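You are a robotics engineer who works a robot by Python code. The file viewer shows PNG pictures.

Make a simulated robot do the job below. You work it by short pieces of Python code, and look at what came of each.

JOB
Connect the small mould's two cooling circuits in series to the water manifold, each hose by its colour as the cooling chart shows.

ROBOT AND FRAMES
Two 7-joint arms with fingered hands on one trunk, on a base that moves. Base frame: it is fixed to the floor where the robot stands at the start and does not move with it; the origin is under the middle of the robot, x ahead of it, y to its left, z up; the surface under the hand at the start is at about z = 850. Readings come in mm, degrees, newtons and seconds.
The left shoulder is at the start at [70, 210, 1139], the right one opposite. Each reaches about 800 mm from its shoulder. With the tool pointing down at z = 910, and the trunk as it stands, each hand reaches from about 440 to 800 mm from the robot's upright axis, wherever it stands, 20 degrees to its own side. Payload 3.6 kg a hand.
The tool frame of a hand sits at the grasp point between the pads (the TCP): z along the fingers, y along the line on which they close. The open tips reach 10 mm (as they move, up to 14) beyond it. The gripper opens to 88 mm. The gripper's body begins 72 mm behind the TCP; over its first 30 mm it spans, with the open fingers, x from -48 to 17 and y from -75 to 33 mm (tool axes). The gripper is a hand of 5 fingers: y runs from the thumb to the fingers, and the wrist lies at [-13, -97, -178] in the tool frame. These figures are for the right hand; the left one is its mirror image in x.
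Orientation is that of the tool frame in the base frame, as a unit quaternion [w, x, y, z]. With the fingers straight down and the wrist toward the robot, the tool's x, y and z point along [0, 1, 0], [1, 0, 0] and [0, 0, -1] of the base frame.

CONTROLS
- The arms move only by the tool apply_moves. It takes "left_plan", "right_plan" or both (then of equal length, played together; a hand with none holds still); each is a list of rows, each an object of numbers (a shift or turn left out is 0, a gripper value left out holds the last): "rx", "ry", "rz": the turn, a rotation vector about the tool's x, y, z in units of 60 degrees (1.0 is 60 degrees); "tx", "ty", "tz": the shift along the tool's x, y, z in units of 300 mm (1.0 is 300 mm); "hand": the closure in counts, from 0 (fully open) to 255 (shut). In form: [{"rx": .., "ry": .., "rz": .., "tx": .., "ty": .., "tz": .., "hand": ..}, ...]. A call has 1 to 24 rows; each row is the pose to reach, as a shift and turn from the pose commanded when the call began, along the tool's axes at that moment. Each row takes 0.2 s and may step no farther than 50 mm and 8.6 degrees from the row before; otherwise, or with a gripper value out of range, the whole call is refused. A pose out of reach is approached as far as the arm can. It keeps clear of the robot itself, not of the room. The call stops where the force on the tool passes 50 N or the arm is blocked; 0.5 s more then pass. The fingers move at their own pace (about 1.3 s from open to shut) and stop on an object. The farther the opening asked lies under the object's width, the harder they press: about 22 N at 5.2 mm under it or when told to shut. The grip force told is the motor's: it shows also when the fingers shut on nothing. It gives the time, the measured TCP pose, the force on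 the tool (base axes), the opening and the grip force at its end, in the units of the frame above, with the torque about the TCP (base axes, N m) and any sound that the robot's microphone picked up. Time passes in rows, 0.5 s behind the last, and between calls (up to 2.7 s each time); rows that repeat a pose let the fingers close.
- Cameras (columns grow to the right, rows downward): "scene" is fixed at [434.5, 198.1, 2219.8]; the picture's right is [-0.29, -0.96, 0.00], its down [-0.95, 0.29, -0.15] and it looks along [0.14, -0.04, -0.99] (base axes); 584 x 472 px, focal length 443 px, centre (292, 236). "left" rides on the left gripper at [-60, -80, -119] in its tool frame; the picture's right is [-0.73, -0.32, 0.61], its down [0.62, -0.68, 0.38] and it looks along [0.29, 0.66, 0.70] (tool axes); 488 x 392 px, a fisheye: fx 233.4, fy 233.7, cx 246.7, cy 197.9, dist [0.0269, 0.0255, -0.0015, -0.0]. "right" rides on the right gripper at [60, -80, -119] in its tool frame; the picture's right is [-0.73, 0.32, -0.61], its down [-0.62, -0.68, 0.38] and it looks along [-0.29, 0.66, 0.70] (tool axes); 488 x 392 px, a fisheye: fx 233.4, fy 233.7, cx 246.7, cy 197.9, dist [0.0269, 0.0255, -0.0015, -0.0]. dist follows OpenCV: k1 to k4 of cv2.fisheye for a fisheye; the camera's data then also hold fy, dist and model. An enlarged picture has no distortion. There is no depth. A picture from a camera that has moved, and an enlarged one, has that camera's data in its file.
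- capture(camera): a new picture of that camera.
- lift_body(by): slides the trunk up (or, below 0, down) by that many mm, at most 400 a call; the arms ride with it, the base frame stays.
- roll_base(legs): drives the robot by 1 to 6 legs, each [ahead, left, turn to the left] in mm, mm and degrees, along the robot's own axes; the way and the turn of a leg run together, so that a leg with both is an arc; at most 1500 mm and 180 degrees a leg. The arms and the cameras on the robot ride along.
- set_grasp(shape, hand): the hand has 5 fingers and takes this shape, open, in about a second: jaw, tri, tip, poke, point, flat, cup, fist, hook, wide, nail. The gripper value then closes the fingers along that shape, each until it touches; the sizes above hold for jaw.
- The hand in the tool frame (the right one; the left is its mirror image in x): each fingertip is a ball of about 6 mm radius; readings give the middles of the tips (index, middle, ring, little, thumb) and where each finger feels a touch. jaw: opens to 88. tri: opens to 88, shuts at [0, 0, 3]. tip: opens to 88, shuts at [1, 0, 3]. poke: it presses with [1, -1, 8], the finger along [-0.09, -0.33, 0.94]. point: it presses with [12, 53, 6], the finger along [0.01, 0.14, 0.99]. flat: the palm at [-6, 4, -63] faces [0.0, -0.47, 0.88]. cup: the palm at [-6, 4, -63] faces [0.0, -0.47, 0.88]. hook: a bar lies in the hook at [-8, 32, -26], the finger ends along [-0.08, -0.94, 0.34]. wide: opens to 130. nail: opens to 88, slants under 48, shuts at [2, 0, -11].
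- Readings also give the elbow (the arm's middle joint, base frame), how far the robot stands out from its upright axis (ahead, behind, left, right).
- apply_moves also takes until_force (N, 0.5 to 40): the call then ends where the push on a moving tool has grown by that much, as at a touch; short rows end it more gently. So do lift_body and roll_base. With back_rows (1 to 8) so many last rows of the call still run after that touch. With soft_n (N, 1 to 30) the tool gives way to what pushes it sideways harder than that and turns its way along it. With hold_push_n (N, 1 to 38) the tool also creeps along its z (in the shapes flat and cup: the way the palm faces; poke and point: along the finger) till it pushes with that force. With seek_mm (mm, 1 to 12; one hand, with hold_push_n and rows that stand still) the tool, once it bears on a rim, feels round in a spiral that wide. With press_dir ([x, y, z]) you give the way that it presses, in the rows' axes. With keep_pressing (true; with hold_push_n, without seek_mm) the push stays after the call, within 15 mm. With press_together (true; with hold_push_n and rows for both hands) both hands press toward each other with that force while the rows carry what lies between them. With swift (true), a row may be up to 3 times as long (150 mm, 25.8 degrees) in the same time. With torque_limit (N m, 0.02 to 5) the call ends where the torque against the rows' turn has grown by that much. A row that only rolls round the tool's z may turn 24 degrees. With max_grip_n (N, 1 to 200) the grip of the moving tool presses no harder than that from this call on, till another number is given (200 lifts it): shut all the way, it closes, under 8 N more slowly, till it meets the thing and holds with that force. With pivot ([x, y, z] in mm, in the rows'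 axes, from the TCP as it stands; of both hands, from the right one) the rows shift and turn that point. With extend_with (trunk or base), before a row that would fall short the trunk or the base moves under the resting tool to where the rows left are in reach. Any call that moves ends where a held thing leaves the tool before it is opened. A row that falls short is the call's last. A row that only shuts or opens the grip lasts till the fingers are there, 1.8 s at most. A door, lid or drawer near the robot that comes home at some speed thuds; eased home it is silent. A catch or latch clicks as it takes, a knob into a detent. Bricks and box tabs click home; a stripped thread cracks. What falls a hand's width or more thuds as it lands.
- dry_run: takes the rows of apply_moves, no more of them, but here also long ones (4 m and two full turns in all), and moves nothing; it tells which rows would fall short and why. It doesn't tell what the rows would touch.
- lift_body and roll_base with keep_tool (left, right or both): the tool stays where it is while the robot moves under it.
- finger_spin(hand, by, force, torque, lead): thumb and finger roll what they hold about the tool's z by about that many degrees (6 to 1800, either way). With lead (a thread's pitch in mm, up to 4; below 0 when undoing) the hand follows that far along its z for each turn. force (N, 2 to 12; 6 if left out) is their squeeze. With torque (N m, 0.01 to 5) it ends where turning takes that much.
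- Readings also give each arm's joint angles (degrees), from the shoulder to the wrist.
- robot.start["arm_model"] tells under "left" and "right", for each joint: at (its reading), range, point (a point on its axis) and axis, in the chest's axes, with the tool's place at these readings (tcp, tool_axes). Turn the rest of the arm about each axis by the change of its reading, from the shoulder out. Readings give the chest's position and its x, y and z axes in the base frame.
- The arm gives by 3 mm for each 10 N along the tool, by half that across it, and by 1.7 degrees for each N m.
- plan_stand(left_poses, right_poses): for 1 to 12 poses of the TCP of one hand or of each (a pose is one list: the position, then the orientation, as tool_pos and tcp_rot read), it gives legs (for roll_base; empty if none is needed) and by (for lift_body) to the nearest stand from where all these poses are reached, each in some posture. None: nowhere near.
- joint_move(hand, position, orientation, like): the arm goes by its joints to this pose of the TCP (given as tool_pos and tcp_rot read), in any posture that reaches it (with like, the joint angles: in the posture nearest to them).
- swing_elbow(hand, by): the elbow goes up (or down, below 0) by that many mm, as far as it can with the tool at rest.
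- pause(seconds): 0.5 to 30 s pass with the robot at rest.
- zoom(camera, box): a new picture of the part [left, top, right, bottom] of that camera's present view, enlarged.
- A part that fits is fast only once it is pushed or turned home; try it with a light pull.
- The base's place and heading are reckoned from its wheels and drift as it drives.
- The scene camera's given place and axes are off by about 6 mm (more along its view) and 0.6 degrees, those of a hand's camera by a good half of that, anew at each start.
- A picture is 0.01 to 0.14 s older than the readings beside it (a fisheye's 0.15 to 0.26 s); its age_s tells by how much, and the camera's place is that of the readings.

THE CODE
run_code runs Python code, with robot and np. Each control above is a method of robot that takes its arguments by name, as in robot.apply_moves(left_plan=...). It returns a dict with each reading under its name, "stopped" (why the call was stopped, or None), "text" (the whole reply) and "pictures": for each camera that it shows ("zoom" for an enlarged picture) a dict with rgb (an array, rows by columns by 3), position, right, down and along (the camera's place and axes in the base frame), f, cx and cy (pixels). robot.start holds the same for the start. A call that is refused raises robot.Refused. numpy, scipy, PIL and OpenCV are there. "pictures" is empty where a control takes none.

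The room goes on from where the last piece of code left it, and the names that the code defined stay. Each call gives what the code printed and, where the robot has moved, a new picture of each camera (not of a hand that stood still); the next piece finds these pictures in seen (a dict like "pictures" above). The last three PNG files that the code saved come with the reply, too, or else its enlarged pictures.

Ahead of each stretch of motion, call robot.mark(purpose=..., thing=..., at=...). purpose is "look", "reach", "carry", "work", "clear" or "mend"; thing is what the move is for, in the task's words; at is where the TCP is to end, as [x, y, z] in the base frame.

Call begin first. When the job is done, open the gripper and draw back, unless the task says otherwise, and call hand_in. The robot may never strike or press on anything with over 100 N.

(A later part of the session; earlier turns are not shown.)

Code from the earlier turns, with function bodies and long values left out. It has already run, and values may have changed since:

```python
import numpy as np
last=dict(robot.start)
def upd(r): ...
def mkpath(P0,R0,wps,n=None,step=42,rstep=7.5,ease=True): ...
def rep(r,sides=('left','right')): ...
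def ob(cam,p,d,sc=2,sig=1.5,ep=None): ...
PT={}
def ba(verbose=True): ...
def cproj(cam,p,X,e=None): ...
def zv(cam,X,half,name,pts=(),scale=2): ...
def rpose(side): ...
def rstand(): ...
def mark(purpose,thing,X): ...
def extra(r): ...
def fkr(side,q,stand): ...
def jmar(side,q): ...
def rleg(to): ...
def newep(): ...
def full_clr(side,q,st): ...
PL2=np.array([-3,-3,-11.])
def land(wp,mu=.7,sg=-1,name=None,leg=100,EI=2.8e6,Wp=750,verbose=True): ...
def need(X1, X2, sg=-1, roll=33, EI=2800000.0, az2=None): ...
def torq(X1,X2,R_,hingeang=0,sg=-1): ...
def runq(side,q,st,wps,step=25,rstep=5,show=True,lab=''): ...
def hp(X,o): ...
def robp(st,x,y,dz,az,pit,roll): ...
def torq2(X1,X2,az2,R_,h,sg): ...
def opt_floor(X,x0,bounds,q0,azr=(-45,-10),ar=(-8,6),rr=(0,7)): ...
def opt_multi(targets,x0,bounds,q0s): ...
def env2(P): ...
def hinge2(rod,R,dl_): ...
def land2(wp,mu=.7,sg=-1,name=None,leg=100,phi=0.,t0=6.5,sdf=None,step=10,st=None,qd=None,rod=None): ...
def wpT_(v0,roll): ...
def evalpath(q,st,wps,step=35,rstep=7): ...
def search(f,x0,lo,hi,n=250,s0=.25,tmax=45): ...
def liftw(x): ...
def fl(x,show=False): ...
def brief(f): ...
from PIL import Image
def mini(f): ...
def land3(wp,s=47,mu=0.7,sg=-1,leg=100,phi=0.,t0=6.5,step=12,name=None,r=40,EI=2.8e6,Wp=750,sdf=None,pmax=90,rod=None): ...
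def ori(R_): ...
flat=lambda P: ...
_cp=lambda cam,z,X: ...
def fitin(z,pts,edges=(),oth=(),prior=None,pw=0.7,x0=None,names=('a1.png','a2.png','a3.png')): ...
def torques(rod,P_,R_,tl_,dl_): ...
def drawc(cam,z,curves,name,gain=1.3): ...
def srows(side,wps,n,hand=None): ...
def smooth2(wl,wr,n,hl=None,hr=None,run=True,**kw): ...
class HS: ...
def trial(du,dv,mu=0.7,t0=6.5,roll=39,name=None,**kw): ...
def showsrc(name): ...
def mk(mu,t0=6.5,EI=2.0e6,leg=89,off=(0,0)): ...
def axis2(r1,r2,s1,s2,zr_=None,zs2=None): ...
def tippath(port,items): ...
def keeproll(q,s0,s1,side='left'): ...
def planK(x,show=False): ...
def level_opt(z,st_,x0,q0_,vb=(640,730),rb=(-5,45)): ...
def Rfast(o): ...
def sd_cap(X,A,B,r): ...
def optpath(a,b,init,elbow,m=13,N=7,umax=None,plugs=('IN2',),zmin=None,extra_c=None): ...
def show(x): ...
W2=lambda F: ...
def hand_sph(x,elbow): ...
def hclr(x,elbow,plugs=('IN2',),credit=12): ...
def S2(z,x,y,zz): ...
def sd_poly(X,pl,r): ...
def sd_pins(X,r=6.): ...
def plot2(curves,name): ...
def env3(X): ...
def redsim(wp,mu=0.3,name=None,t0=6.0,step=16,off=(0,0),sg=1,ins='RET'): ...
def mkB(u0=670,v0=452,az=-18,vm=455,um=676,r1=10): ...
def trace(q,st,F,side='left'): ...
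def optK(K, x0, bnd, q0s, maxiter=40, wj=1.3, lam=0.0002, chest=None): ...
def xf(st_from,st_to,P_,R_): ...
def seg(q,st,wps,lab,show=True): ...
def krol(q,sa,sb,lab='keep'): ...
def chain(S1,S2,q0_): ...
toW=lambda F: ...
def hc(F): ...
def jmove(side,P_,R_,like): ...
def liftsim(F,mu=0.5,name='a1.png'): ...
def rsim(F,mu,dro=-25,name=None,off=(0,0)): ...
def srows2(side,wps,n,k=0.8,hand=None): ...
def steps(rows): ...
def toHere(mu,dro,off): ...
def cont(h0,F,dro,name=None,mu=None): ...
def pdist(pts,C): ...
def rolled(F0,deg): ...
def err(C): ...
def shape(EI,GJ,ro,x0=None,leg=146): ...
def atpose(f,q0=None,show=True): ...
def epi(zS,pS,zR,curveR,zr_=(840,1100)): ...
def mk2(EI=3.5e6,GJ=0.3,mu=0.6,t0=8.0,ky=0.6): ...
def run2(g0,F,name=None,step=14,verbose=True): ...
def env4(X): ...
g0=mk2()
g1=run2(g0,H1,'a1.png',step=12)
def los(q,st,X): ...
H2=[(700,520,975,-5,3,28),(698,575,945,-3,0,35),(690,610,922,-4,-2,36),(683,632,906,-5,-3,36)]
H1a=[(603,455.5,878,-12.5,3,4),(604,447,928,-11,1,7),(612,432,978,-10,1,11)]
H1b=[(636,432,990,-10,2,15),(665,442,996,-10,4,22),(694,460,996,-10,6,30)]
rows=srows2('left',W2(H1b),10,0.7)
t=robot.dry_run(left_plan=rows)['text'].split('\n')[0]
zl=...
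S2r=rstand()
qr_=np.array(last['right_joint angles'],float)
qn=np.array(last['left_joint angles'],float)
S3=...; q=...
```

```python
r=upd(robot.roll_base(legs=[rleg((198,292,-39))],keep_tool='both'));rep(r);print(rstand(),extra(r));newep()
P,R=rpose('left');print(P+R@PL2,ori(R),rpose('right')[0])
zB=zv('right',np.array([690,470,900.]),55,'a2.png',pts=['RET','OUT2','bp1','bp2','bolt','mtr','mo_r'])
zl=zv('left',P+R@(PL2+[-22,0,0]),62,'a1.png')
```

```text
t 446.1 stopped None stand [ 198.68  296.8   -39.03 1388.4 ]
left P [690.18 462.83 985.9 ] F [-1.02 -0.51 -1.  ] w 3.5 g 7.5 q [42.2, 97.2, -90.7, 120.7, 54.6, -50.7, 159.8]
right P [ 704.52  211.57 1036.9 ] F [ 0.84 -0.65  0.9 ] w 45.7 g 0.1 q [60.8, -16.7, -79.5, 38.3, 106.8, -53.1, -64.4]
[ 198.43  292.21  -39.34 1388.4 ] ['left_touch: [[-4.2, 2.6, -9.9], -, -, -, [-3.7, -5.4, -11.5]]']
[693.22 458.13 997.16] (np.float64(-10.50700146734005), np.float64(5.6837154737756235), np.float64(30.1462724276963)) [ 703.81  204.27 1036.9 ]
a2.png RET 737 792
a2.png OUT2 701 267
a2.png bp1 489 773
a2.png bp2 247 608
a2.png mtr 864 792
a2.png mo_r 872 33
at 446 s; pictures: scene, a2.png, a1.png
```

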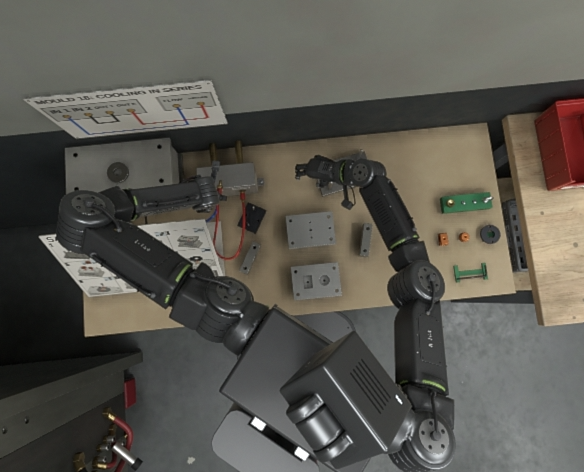

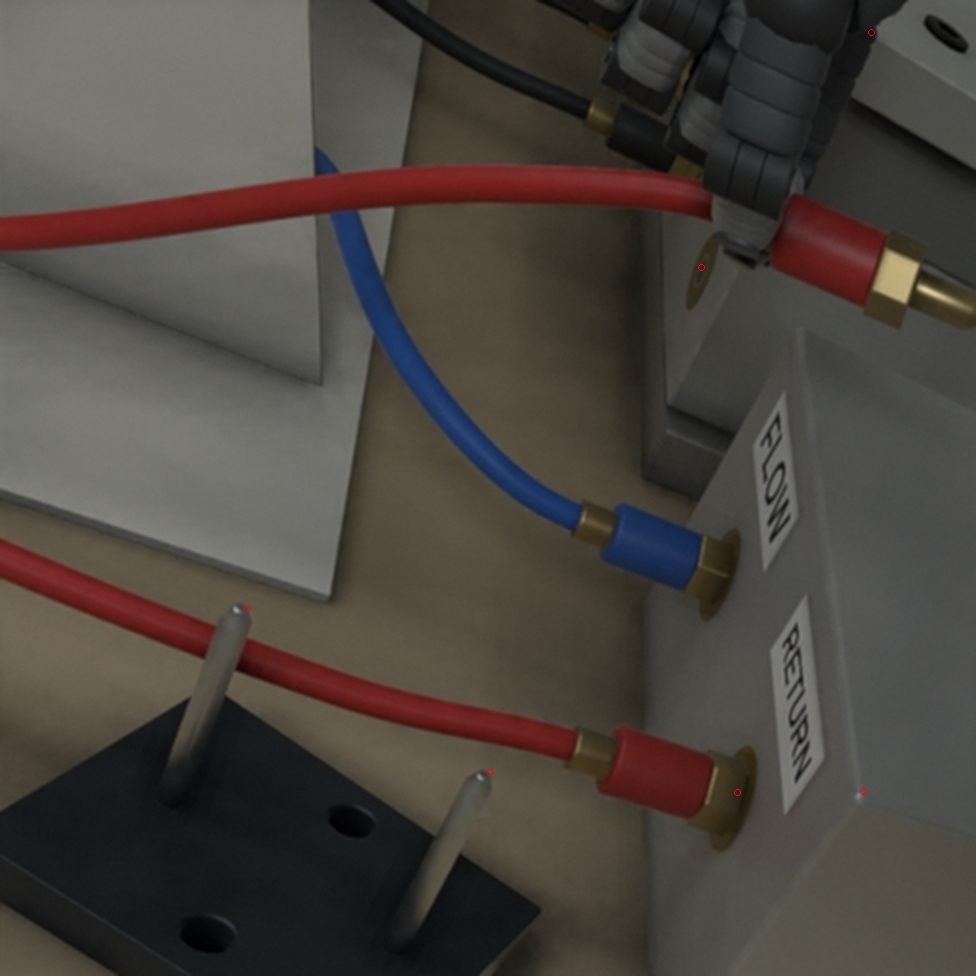

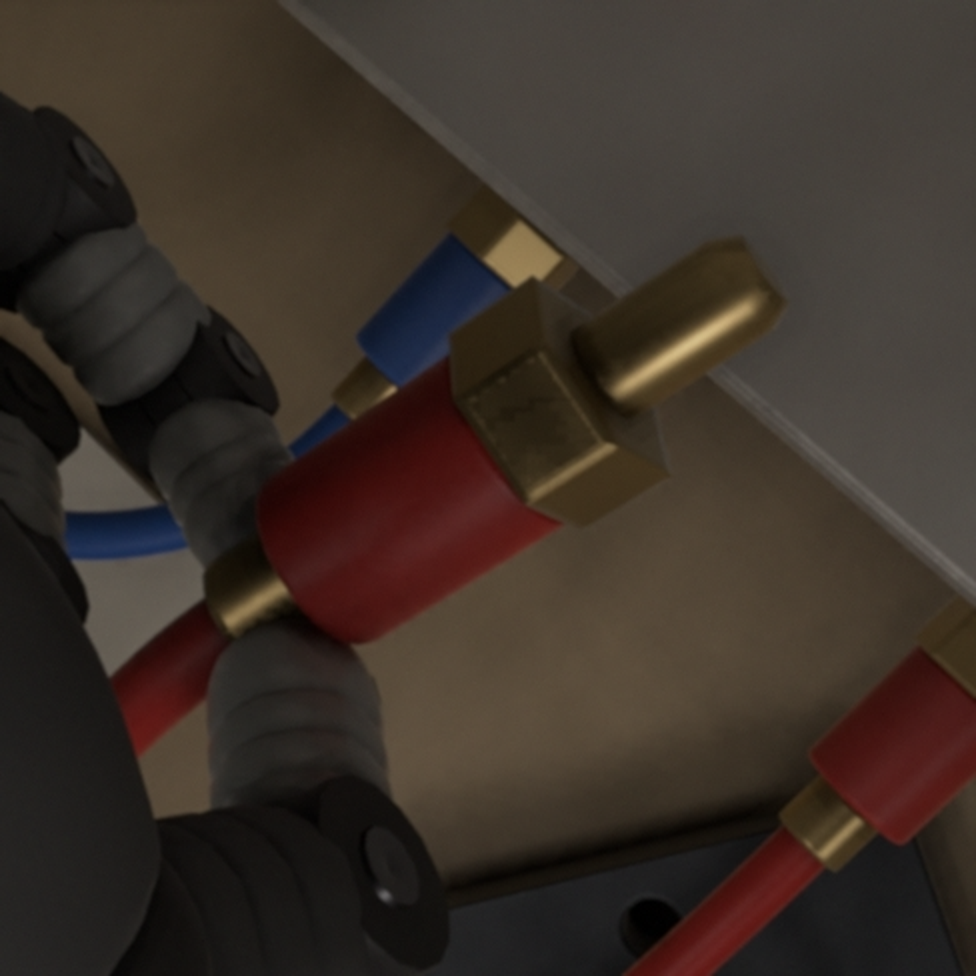

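```python
ob('right',zB,dict(RET=(735,798),OUT2=(702,272),bp1=(481,780),bp2=(237,613),mtr=(860,796),FLOW=(720,575)));ba(verbose=False);S3=rstand();print(S3)
P,R=rpose('left');print(P+R@PL2,ori(R))
tl,dl=fitin(zl,[(0,765,268),(14,606,372),(42,308,565)],prior=PL2)
H2=[(694,458,997,-10,6,30),(697,520,982,-6,4,33),(689,570,952,-3,2,35),(683,605,927,-2,2,36),(681,630,912,-2,2,36),(681,634,903,-4,4,36)]
q=np.array(last['left_joint angles'],float)
for f in H2[1:]:q=seg(q,S3,W2([f]),str(f[1]))
g1.phi=-6;g2=run2(g1,H2,'a2.png',step=8)
```

```text
[ 199.97  291.84  -39.04 1388.4 ]
[693.87 460.36 997.16] (np.float64(-10.206188627875886), np.float64(5.6837154737756235), np.float64(30.146272427696285))
s47 [ -5.2  -1.8 -12.2] yaw(+y) -1.9 nose-up -5.2 tip [-52.   -3.3  -7.9] cost 2.2 room az/pit [-14.4   2.1]
  520      jm 16 card 22 mould 21 err 0.0 q [39, 101, -95, 113, 63, -38, 151] elb [ 562.  665. 1411.]
  570      jm 25 card 4 mould 21 err 0.0 q [35, 100, -100, 104, 73, -26, 142] elb [ 565.  664. 1406.]
  605      jm 34 card -6 mould 29 err 0.0 q [33, 97, -104, 96, 83, -17, 131] elb [ 571.  660. 1393.]
  630      jm 39 card -2 mould 34 err 0.2 q [31, 95, -108, 90, 98, -13, 117] elb [ 575.  657. 1382.]
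  634      jm 38 card -9 mould 30 err 0.0 q [30, 93, -109, 89, 96, -9, 117] elb [ 578.  654. 1374.]
(694, 458, 997, -10, 6, 30) phi -6 yaw 0 tq [-2.  -3.9  1.4] plug az/pit [-13.   1.] apex [521. 463. 903.]
(697, 520, 982, -6, 4, 33) phi -6 yaw 0 tq [-1.9 -7.1 -0.9] plug az/pit [-9. -1.] apex [526. 485. 888.]
(689, 570, 952, -3, 2, 35) phi -1 yaw 4 tq [-2.1 -7.9 -6.6] plug az/pit [-1. -1.] apex [525. 485. 873.]
(683, 605, 927, -2, 2, 36) phi 0 yaw 13 tq [ -3.9  -7.1 -21.2] plug az/pit [ 9. -5.] apex [524. 480. 884.]
(681, 630, 912, -2, 2, 36) phi 0 yaw 18 tq [ -6.4  -3.4 -29.1] plug az/pit [13. -8.] apex [535. 494. 883.]
(681, 634, 903, -4, 4, 36) phi 0 yaw 20 tq [ -6.5   0.2 -31.8] plug az/pit [12. -7.] apex [538. 497. 886.]
at 446 s; pictures: a1.png, a2.png
```

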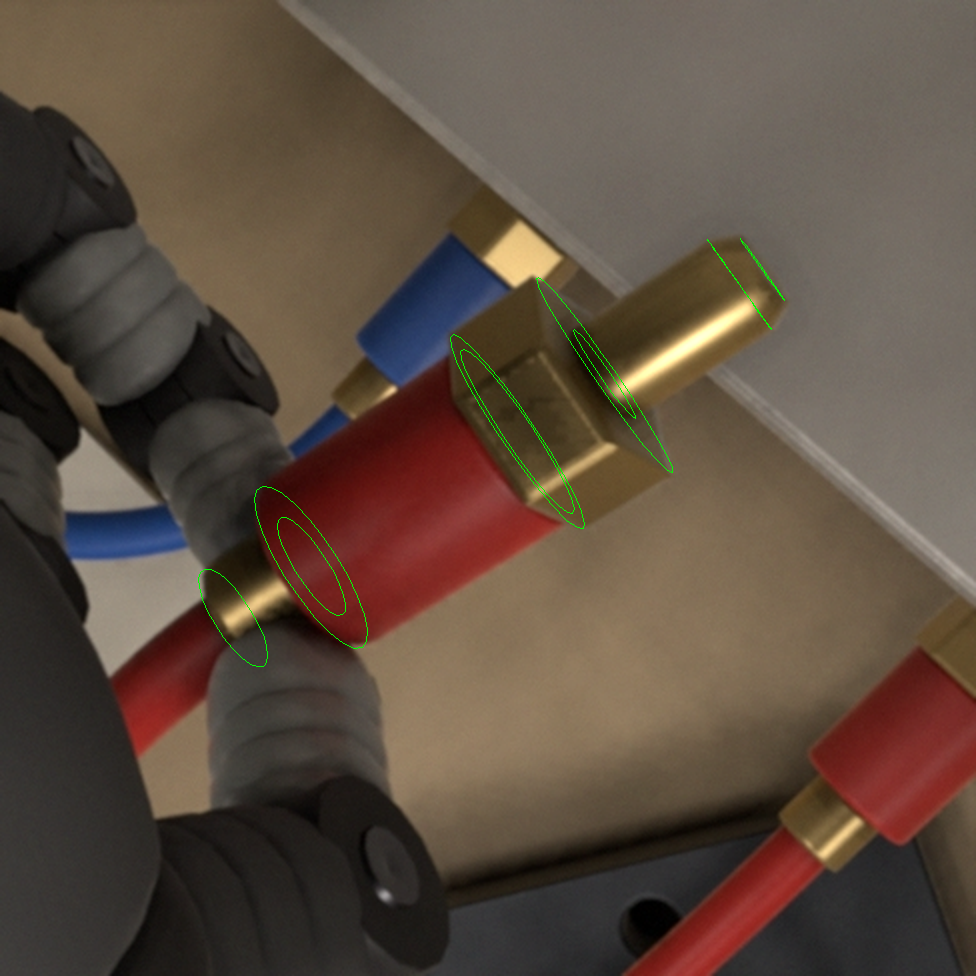

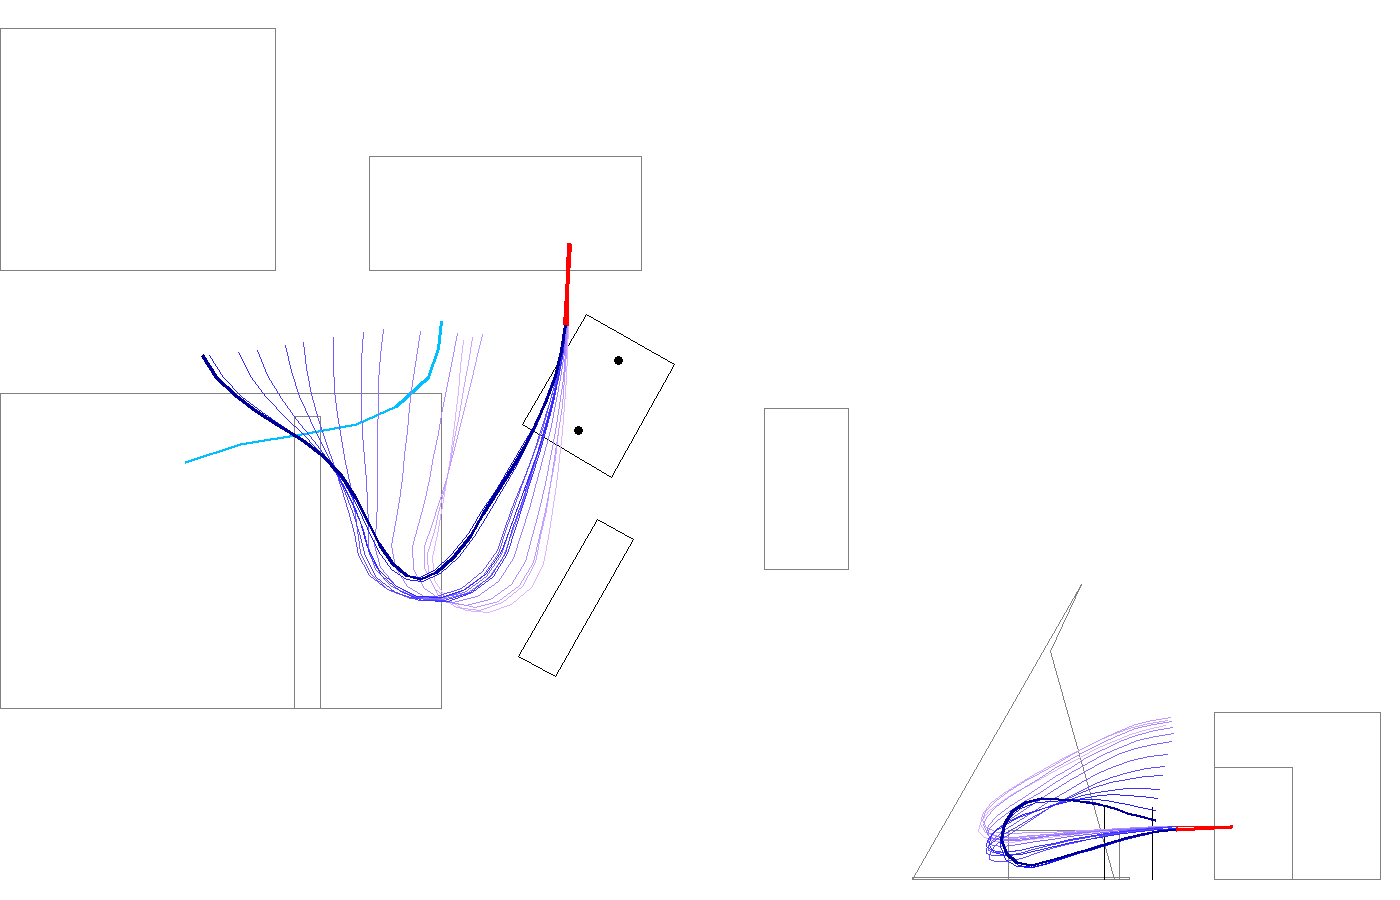

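```python
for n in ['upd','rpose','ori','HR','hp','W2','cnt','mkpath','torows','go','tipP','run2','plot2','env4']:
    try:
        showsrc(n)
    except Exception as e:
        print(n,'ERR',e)
print(rpose('left'),ori(rpose('left')[1]) if True else None,tl,dl,PL2)
print(PT)
P,R=rpose('left')
z1=zv('scene',[650,560,950],110,'a1.png')
z2=zv('right',[700,560,930],150,'a2.png')
p=robot.capture(camera='left')['pictures']['left']
Image.fromarray(p['rgb']).resize((976,784),Image.LANCZOS).save('a3.png')
```

```text
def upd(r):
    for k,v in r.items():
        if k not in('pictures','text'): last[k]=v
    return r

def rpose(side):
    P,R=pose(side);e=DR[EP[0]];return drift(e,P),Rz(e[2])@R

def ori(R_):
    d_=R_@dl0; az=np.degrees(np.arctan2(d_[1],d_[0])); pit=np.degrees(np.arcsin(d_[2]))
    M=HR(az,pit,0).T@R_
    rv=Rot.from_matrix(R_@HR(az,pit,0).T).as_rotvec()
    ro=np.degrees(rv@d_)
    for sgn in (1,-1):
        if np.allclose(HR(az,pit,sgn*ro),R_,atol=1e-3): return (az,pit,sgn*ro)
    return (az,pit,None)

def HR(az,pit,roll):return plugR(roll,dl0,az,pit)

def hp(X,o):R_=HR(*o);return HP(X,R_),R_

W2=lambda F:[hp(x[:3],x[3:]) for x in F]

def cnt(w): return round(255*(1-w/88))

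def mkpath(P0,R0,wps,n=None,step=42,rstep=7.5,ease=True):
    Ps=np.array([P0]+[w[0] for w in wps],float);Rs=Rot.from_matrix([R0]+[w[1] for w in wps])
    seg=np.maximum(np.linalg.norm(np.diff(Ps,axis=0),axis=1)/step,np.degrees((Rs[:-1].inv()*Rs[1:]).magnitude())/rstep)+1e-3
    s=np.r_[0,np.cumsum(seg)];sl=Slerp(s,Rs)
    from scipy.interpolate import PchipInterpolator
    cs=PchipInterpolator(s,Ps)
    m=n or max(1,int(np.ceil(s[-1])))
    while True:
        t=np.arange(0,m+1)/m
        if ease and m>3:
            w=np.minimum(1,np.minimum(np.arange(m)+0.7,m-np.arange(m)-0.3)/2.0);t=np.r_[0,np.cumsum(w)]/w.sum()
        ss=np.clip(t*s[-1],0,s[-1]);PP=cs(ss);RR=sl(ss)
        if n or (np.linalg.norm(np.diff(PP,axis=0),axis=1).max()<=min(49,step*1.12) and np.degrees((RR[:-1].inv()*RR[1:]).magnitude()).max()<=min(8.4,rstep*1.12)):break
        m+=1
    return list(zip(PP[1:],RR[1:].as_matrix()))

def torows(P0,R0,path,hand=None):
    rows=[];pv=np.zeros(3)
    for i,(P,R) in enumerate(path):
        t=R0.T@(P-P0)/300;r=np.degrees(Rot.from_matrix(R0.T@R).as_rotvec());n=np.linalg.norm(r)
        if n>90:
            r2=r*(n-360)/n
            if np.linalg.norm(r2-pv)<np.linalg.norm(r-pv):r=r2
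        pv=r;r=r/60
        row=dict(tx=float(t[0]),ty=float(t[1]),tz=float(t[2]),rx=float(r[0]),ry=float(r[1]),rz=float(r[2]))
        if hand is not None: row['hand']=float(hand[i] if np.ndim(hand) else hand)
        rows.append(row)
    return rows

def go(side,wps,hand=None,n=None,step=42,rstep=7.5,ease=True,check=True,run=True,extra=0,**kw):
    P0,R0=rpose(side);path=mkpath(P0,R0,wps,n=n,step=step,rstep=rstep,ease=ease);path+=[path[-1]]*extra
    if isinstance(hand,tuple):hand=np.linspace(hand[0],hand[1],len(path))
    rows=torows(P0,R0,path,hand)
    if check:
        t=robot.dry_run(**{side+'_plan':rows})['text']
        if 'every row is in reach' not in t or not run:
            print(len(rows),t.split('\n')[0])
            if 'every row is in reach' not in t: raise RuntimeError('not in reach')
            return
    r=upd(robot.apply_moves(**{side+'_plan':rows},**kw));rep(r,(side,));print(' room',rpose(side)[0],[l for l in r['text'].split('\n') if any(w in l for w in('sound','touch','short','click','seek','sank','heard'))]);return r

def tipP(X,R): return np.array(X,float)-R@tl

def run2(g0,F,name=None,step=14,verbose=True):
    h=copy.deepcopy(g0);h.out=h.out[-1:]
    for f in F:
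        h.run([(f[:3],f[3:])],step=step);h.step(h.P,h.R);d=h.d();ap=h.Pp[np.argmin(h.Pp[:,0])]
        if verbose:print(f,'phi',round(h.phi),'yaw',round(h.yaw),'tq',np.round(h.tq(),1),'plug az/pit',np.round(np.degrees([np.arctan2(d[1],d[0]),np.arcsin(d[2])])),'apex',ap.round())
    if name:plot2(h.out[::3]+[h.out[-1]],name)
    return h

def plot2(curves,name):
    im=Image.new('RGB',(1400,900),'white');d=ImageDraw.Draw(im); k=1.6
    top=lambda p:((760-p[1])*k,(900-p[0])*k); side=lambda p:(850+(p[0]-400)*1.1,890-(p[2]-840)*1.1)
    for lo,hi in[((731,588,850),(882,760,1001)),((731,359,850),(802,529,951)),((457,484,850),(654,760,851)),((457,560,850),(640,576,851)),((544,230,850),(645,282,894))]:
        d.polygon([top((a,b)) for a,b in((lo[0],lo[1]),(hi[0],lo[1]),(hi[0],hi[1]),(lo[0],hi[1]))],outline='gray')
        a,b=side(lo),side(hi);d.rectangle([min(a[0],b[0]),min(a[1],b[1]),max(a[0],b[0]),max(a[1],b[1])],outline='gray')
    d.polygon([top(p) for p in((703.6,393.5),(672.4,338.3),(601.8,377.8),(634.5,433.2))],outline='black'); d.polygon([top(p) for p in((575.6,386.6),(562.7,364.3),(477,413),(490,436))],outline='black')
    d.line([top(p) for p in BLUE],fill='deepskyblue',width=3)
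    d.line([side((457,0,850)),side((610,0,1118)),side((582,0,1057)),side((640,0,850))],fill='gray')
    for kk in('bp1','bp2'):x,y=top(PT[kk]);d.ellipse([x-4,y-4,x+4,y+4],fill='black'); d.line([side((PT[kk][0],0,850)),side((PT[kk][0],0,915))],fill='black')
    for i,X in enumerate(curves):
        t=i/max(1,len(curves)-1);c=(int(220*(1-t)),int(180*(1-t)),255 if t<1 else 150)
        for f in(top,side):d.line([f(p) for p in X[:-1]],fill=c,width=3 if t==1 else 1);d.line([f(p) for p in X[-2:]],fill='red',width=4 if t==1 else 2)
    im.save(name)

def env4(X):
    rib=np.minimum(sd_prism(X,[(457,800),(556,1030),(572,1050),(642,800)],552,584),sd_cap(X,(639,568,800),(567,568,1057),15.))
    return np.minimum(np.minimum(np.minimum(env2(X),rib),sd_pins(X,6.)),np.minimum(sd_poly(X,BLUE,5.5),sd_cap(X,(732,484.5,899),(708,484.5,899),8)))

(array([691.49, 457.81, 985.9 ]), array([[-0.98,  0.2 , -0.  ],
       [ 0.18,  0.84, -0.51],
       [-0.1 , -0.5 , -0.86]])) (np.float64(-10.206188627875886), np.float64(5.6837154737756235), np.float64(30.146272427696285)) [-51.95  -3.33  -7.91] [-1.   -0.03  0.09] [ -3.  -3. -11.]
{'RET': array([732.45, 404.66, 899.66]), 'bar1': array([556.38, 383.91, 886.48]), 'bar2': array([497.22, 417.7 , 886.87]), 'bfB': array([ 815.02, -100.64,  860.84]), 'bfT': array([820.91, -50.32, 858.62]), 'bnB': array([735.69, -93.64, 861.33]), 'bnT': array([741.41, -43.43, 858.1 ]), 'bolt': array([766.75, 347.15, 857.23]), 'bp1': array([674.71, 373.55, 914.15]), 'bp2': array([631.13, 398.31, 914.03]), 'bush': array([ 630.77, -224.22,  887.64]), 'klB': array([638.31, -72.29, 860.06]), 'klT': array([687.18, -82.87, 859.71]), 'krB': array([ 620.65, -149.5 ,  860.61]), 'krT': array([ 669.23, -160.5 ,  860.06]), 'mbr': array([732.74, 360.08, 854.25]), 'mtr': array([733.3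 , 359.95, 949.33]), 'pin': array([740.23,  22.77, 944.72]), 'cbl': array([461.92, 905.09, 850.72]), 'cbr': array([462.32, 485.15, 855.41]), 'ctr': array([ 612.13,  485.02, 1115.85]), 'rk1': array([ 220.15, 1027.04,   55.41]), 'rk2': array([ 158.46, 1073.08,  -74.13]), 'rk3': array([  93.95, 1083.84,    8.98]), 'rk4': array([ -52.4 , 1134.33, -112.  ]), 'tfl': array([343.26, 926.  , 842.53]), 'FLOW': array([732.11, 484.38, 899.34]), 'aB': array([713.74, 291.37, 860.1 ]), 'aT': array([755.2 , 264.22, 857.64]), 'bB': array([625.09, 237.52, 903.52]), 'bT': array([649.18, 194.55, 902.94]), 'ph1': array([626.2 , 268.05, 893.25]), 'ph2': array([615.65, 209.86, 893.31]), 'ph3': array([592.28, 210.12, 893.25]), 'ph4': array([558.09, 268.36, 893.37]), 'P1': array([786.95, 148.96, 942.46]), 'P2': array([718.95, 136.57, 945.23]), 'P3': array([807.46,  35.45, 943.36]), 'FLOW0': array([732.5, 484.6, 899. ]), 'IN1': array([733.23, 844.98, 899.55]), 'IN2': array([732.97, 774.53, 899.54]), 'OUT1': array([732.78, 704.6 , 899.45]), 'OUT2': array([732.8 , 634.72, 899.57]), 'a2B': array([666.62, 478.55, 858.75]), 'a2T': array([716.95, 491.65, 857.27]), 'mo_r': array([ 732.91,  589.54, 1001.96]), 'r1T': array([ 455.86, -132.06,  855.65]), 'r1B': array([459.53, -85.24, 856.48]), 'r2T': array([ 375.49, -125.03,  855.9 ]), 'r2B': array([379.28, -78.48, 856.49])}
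at 446 s; pictures: a1.png, a2.png, a3.png
```

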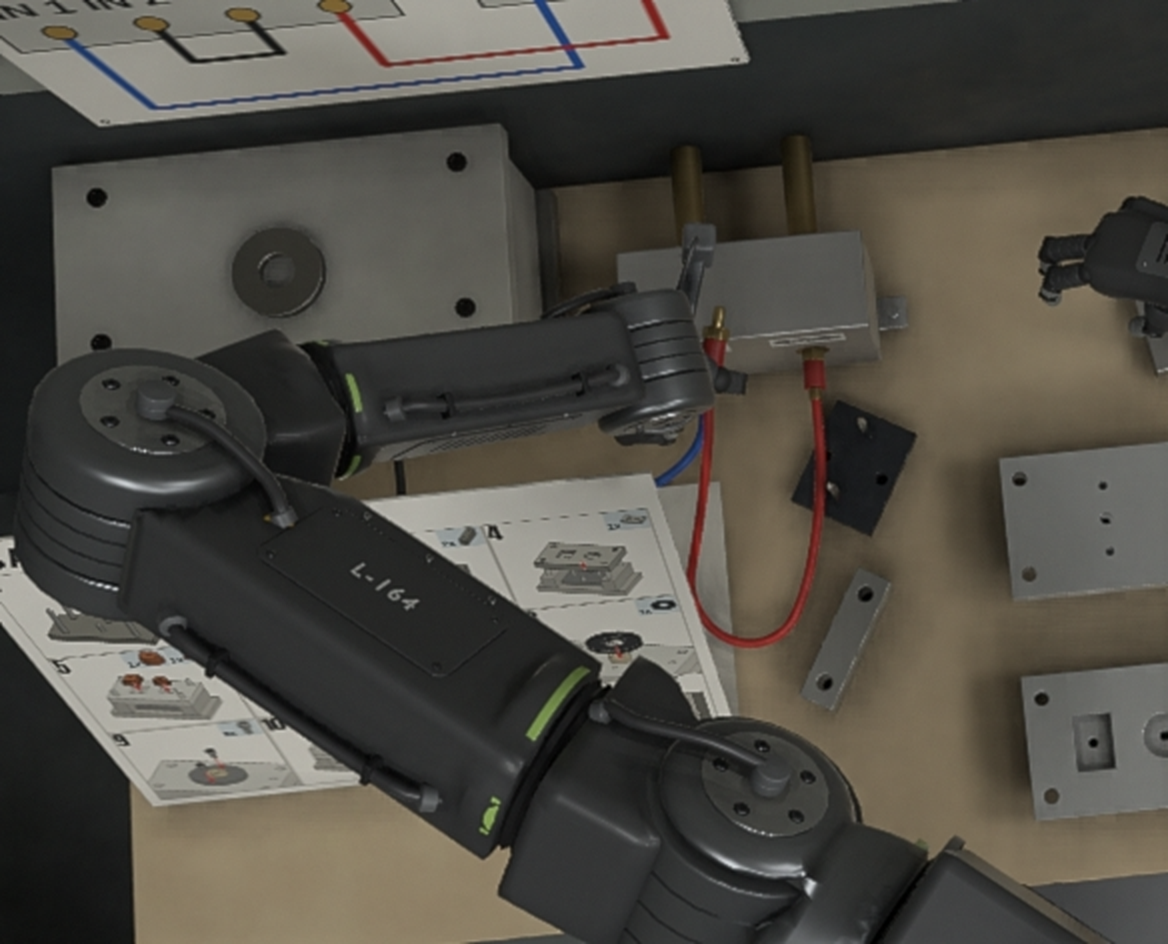

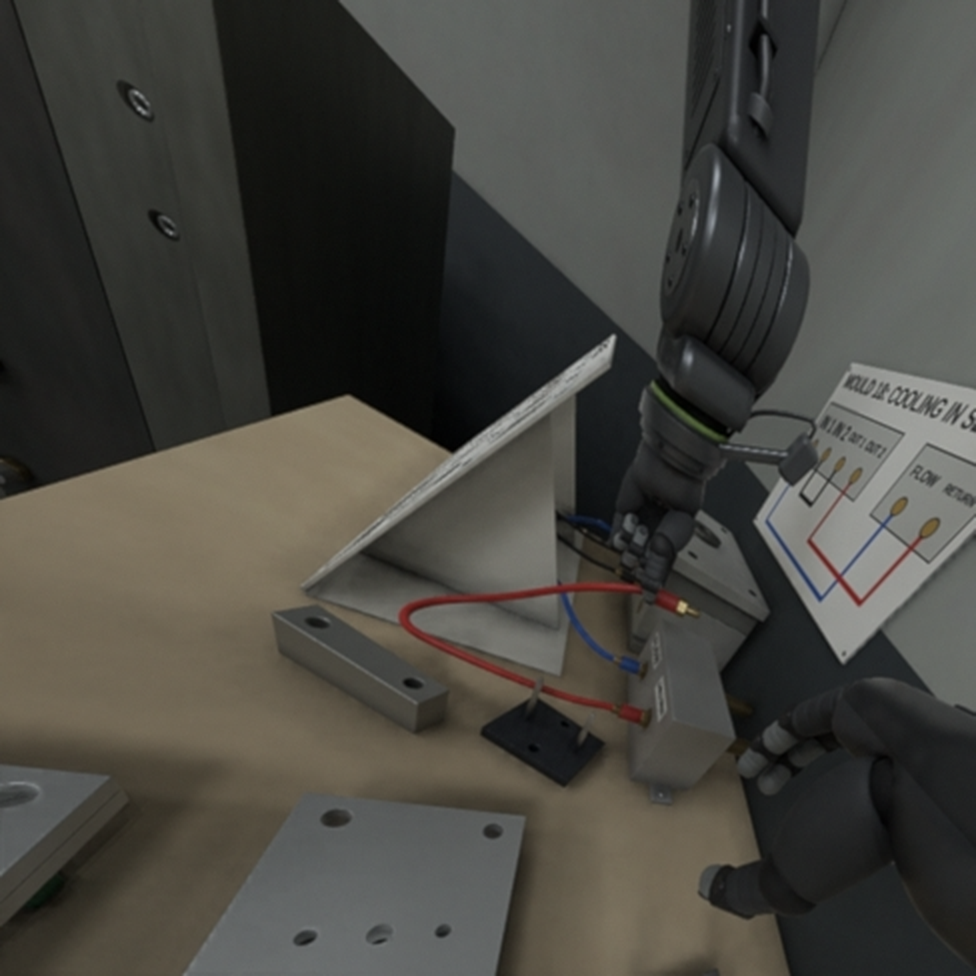

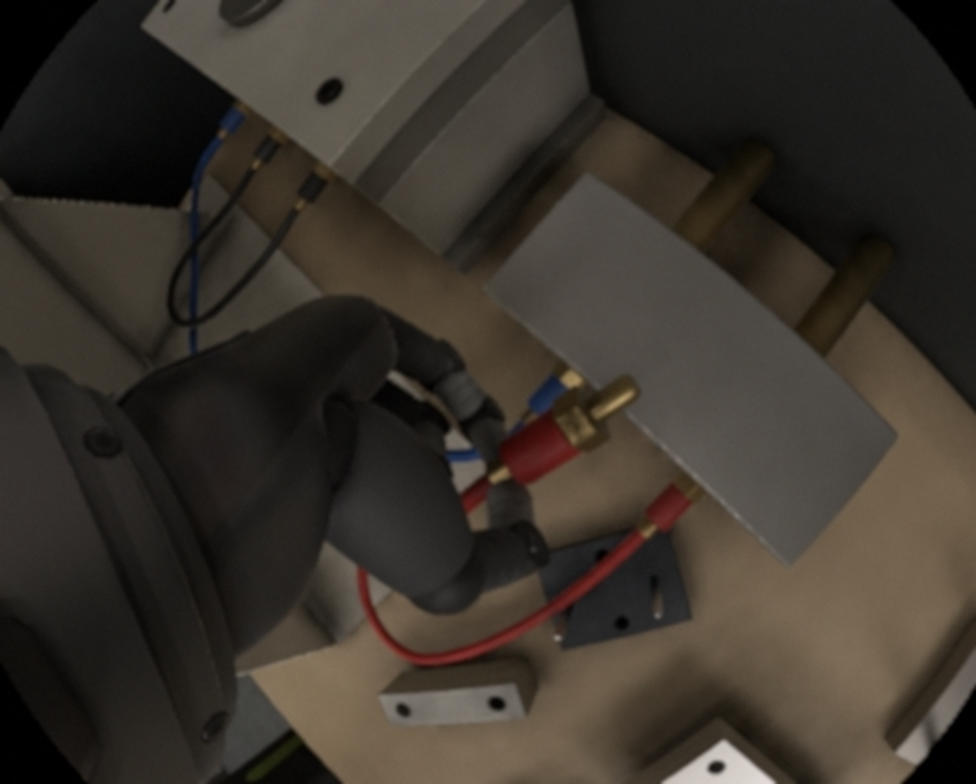

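```python
st=rstand();q0=np.array(last['left_joint angles'],float);print(st,q0,full_clr('left',q0,st))
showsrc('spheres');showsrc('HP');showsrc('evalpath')
def tipclr(F):
    P0,R0=rpose('left');pc=mkpath(P0,R0,W2(F),n=60,ease=False);o=[]
    for yaw,pit in((0,0),(20,-7),(10,-3)):
        m=99
        for P,R in pc:
            C=P+R@PL2;d=R@(tl-PL2);L=np.linalg.norm(d);d/=L
            a=np.arctan2(d[1],d[0])+np.radians(yaw);b=np.arcsin(d[2])+np.radians(pit);d=np.array([np.cos(a)*np.cos(b),np.sin(a)*np.cos(b),np.sin(b)])
            for s,r in((L-3,4),(L-20,11)):
                X=C+d*s
                for lo,hi in(((732,590,850),(883,890,1004)),((732,359,850),(803,529,951))):
                    m=min(m,np.linalg.norm(np.maximum(np.maximum(np.array(lo)-X,X-np.array(hi)),0))-r)
        o.append(round(m,1))
    return o
for F in ([(697,520,978,-5,2,30),(686,560,950,-3,-2,34),(679,595,925,-3,-4,36),(678,625,908,-4,-4,36)],
          [(697,520,978,-5,2,30),(686,560,950,-3,-3,34),(679,595,925,-3,-6,36),(678,625,908,-4,-6,36)],
          [(697,520,978,-5,2,30),(686,560,950,0,-2,34),(680,595,925,3,-3,36),(679,625,908,3,-3,36)],
          [(697,520,978,-5,2,30),(686,560,950,-6,-2,34),(679,595,925,-8,-4,36),(678,625,908,-10,-4,36)],
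          [(697,520,978,-5,2,30),(686,560,950,-3,-2,38),(679,595,925,-3,-3,42),(678,625,908,-4,-3,44)],
          [(697,520,978,-5,2,28),(686,560,950,-3,-2,28),(679,595,925,-3,-3,28),(678,625,908,-4,-3,28)]):
    qs=runq('left',q0,st,W2(F),lab=str(F[-1]));print('   tip',tipclr(F),'J6',np.round([x[5] for x in qs[::2]]))
```

```text
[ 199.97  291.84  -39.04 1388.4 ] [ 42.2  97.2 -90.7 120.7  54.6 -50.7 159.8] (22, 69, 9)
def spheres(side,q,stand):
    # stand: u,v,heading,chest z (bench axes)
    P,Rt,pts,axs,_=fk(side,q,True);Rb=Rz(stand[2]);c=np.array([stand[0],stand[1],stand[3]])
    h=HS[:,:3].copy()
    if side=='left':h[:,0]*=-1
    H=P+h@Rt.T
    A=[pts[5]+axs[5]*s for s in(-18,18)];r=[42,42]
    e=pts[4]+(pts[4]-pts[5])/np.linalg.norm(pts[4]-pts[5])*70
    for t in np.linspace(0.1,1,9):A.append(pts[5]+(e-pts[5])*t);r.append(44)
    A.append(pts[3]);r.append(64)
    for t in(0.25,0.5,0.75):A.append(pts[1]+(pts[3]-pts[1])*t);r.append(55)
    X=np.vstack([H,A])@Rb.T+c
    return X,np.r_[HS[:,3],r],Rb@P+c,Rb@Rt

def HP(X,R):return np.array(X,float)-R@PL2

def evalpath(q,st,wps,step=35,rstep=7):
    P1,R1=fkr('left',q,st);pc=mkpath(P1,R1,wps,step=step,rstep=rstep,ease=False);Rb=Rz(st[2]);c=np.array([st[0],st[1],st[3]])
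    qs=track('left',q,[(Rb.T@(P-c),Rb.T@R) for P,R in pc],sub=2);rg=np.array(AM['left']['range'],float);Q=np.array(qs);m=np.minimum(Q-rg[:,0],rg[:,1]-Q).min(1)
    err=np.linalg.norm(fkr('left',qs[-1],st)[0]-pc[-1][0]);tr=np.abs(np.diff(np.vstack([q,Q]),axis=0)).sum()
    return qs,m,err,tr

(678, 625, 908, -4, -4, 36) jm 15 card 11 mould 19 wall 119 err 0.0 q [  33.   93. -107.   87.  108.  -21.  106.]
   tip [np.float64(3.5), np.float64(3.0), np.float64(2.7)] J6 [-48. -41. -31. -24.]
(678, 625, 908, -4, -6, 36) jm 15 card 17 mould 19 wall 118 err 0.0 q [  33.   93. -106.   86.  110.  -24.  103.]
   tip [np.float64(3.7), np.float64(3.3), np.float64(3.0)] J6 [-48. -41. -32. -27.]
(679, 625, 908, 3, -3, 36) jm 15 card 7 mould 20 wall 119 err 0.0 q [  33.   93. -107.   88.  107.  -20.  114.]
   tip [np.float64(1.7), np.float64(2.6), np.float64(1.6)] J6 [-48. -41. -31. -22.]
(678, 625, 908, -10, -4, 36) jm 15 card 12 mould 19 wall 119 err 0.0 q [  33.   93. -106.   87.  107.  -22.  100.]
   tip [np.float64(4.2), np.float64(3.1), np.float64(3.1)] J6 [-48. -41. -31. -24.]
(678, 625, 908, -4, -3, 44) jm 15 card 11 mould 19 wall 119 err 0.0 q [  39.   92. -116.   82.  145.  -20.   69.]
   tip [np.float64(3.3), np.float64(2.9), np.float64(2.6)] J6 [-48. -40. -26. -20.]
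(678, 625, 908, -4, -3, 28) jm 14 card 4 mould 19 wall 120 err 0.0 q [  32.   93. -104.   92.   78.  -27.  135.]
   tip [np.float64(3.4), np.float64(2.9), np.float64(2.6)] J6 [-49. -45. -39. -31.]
at 446 s; pictures: none, as the robot has not moved
```

```python
F=[(697,515,980,-6,3,30),(686,558,952,-4,-1,34),(679,580,934,-4,-2,35)]
qs=runq('left',q0,st,W2(F));print(tipclr(F))
mark('carry','red hose plug to OUT 2',hp((678,625,905),(-4,-3,36))[0])
rows=srows2('left',W2(F),10,k=0.6);print(steps(rows))
t=robot.dry_run(left_plan=rows)['text'];print(t.split('\n')[0])
assert 'every row is in reach' in t
r=upd(robot.apply_moves(left_plan=rows));rep(r,('left',));print(rpose('left')[0],extra(r))
z1=zv('scene',[660,560,930],60,'a1.png')
z2=zv('right',[660,560,930],60,'a2.png')
p=robot.capture(camera='left')['pictures']['left']
Image.fromarray(p['rgb']).resize((976,784),Image.LANCZOS).save('a3.png')
```

```text
jm 15 card 4 mould 19 wall 122 err 0.0 q [  35.   97. -101.  100.   82.  -26.  132.]
[np.float64(7.7), np.float64(4.5), np.float64(6.3)]
([6, 12, 15, 17, 18, 19, 18, 15, 12, 6], [1, 1, 1, 2, 2, 2, 2, 1, 1, 0])
every row is in reach
t 448.7 stopped None stand [ 198.43  297.05  -39.03 1388.4 ]
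left P [674.73 582.39 923.8 ] F [ 0.39  0.08 -0.4 ] w 3.5 g 7.4 q [33.4, 97.4, -100.3, 99.3, 82.3, -26.0, 131.7]
[676.05 577.38 923.8 ] ['left_touch: [[-3.8, 2.9, -10.2], -, -, -, [-2.7, -6.5, -10.6]]', "left joints allow a turn about the tool's z of: [10.0, -80.0]"]
at 449 s; pictures: scene, left, a1.png, a2.png, a3.png
```

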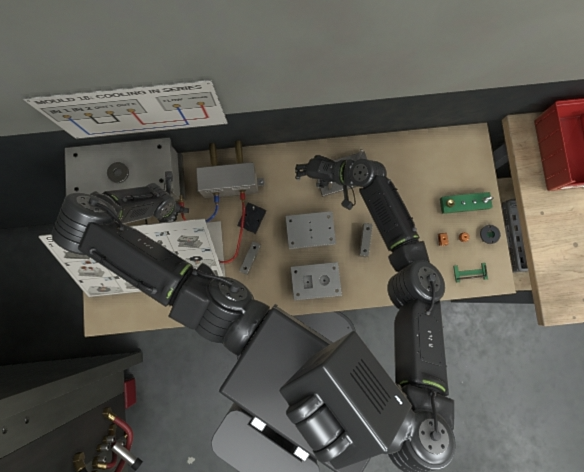

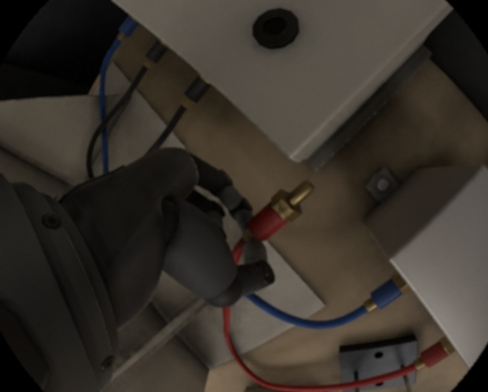

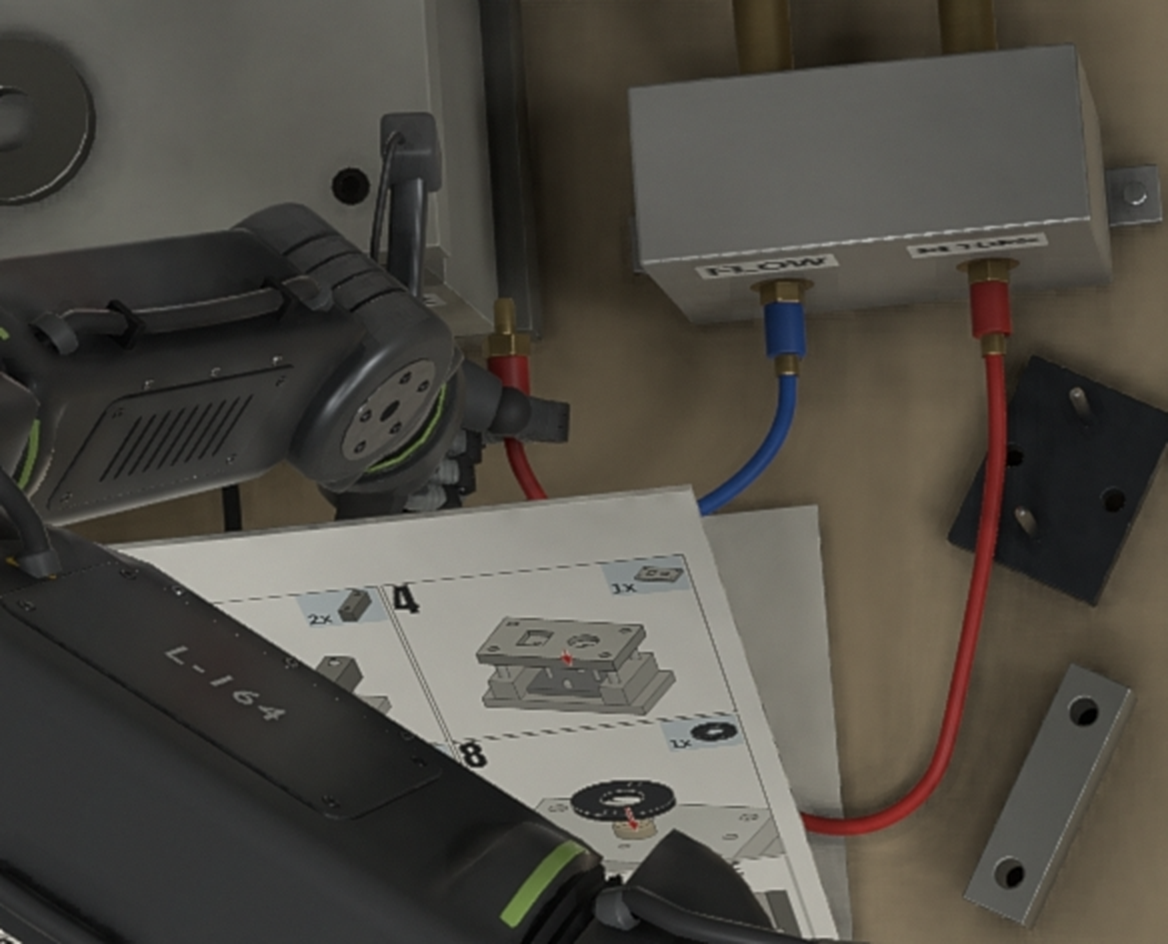

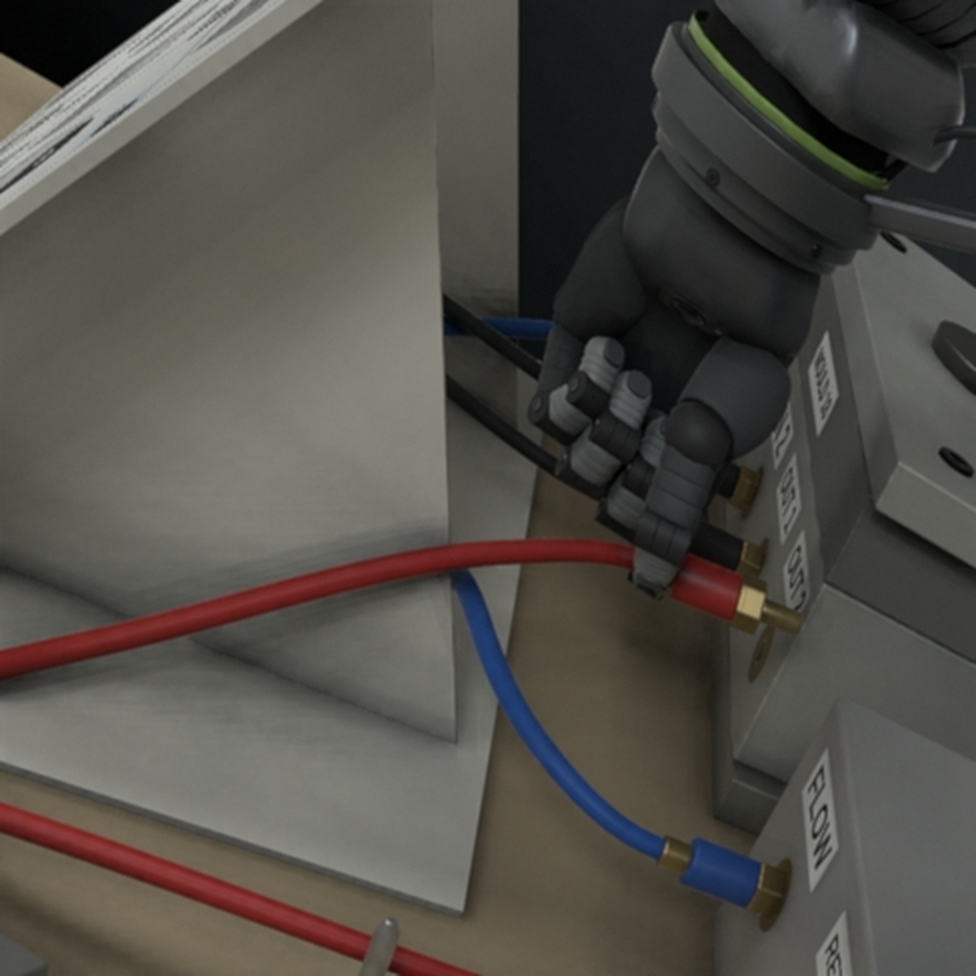

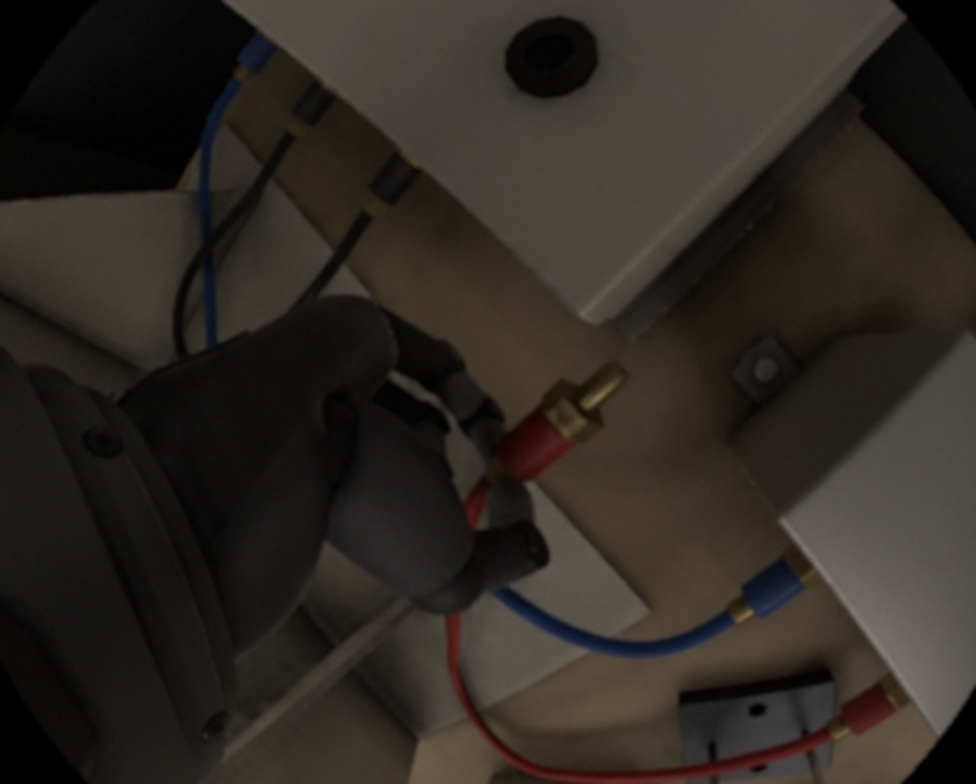

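```python
P,R=rpose('left');C=P+R@(tl*0.7+PL2*0.3)
zr=zv('right',C,14,'a2.png');zs_=zv('scene',C,14,'a3.png')
print(P+R@tl,P+R@PL2, cproj('right',zr,P+R@tl)[0]*2,cproj('scene',zs_,P+R@tl)[0]*2,cproj('right',zr,PT['OUT2'])[0]*2)
```

```text
[728.22 575.54 930.69] [679.62 580.96 934.45] [613.49 577.44] [580.37 318.84] [527.96 555.29]
at 449 s; pictures: a2.png, a3.png
```

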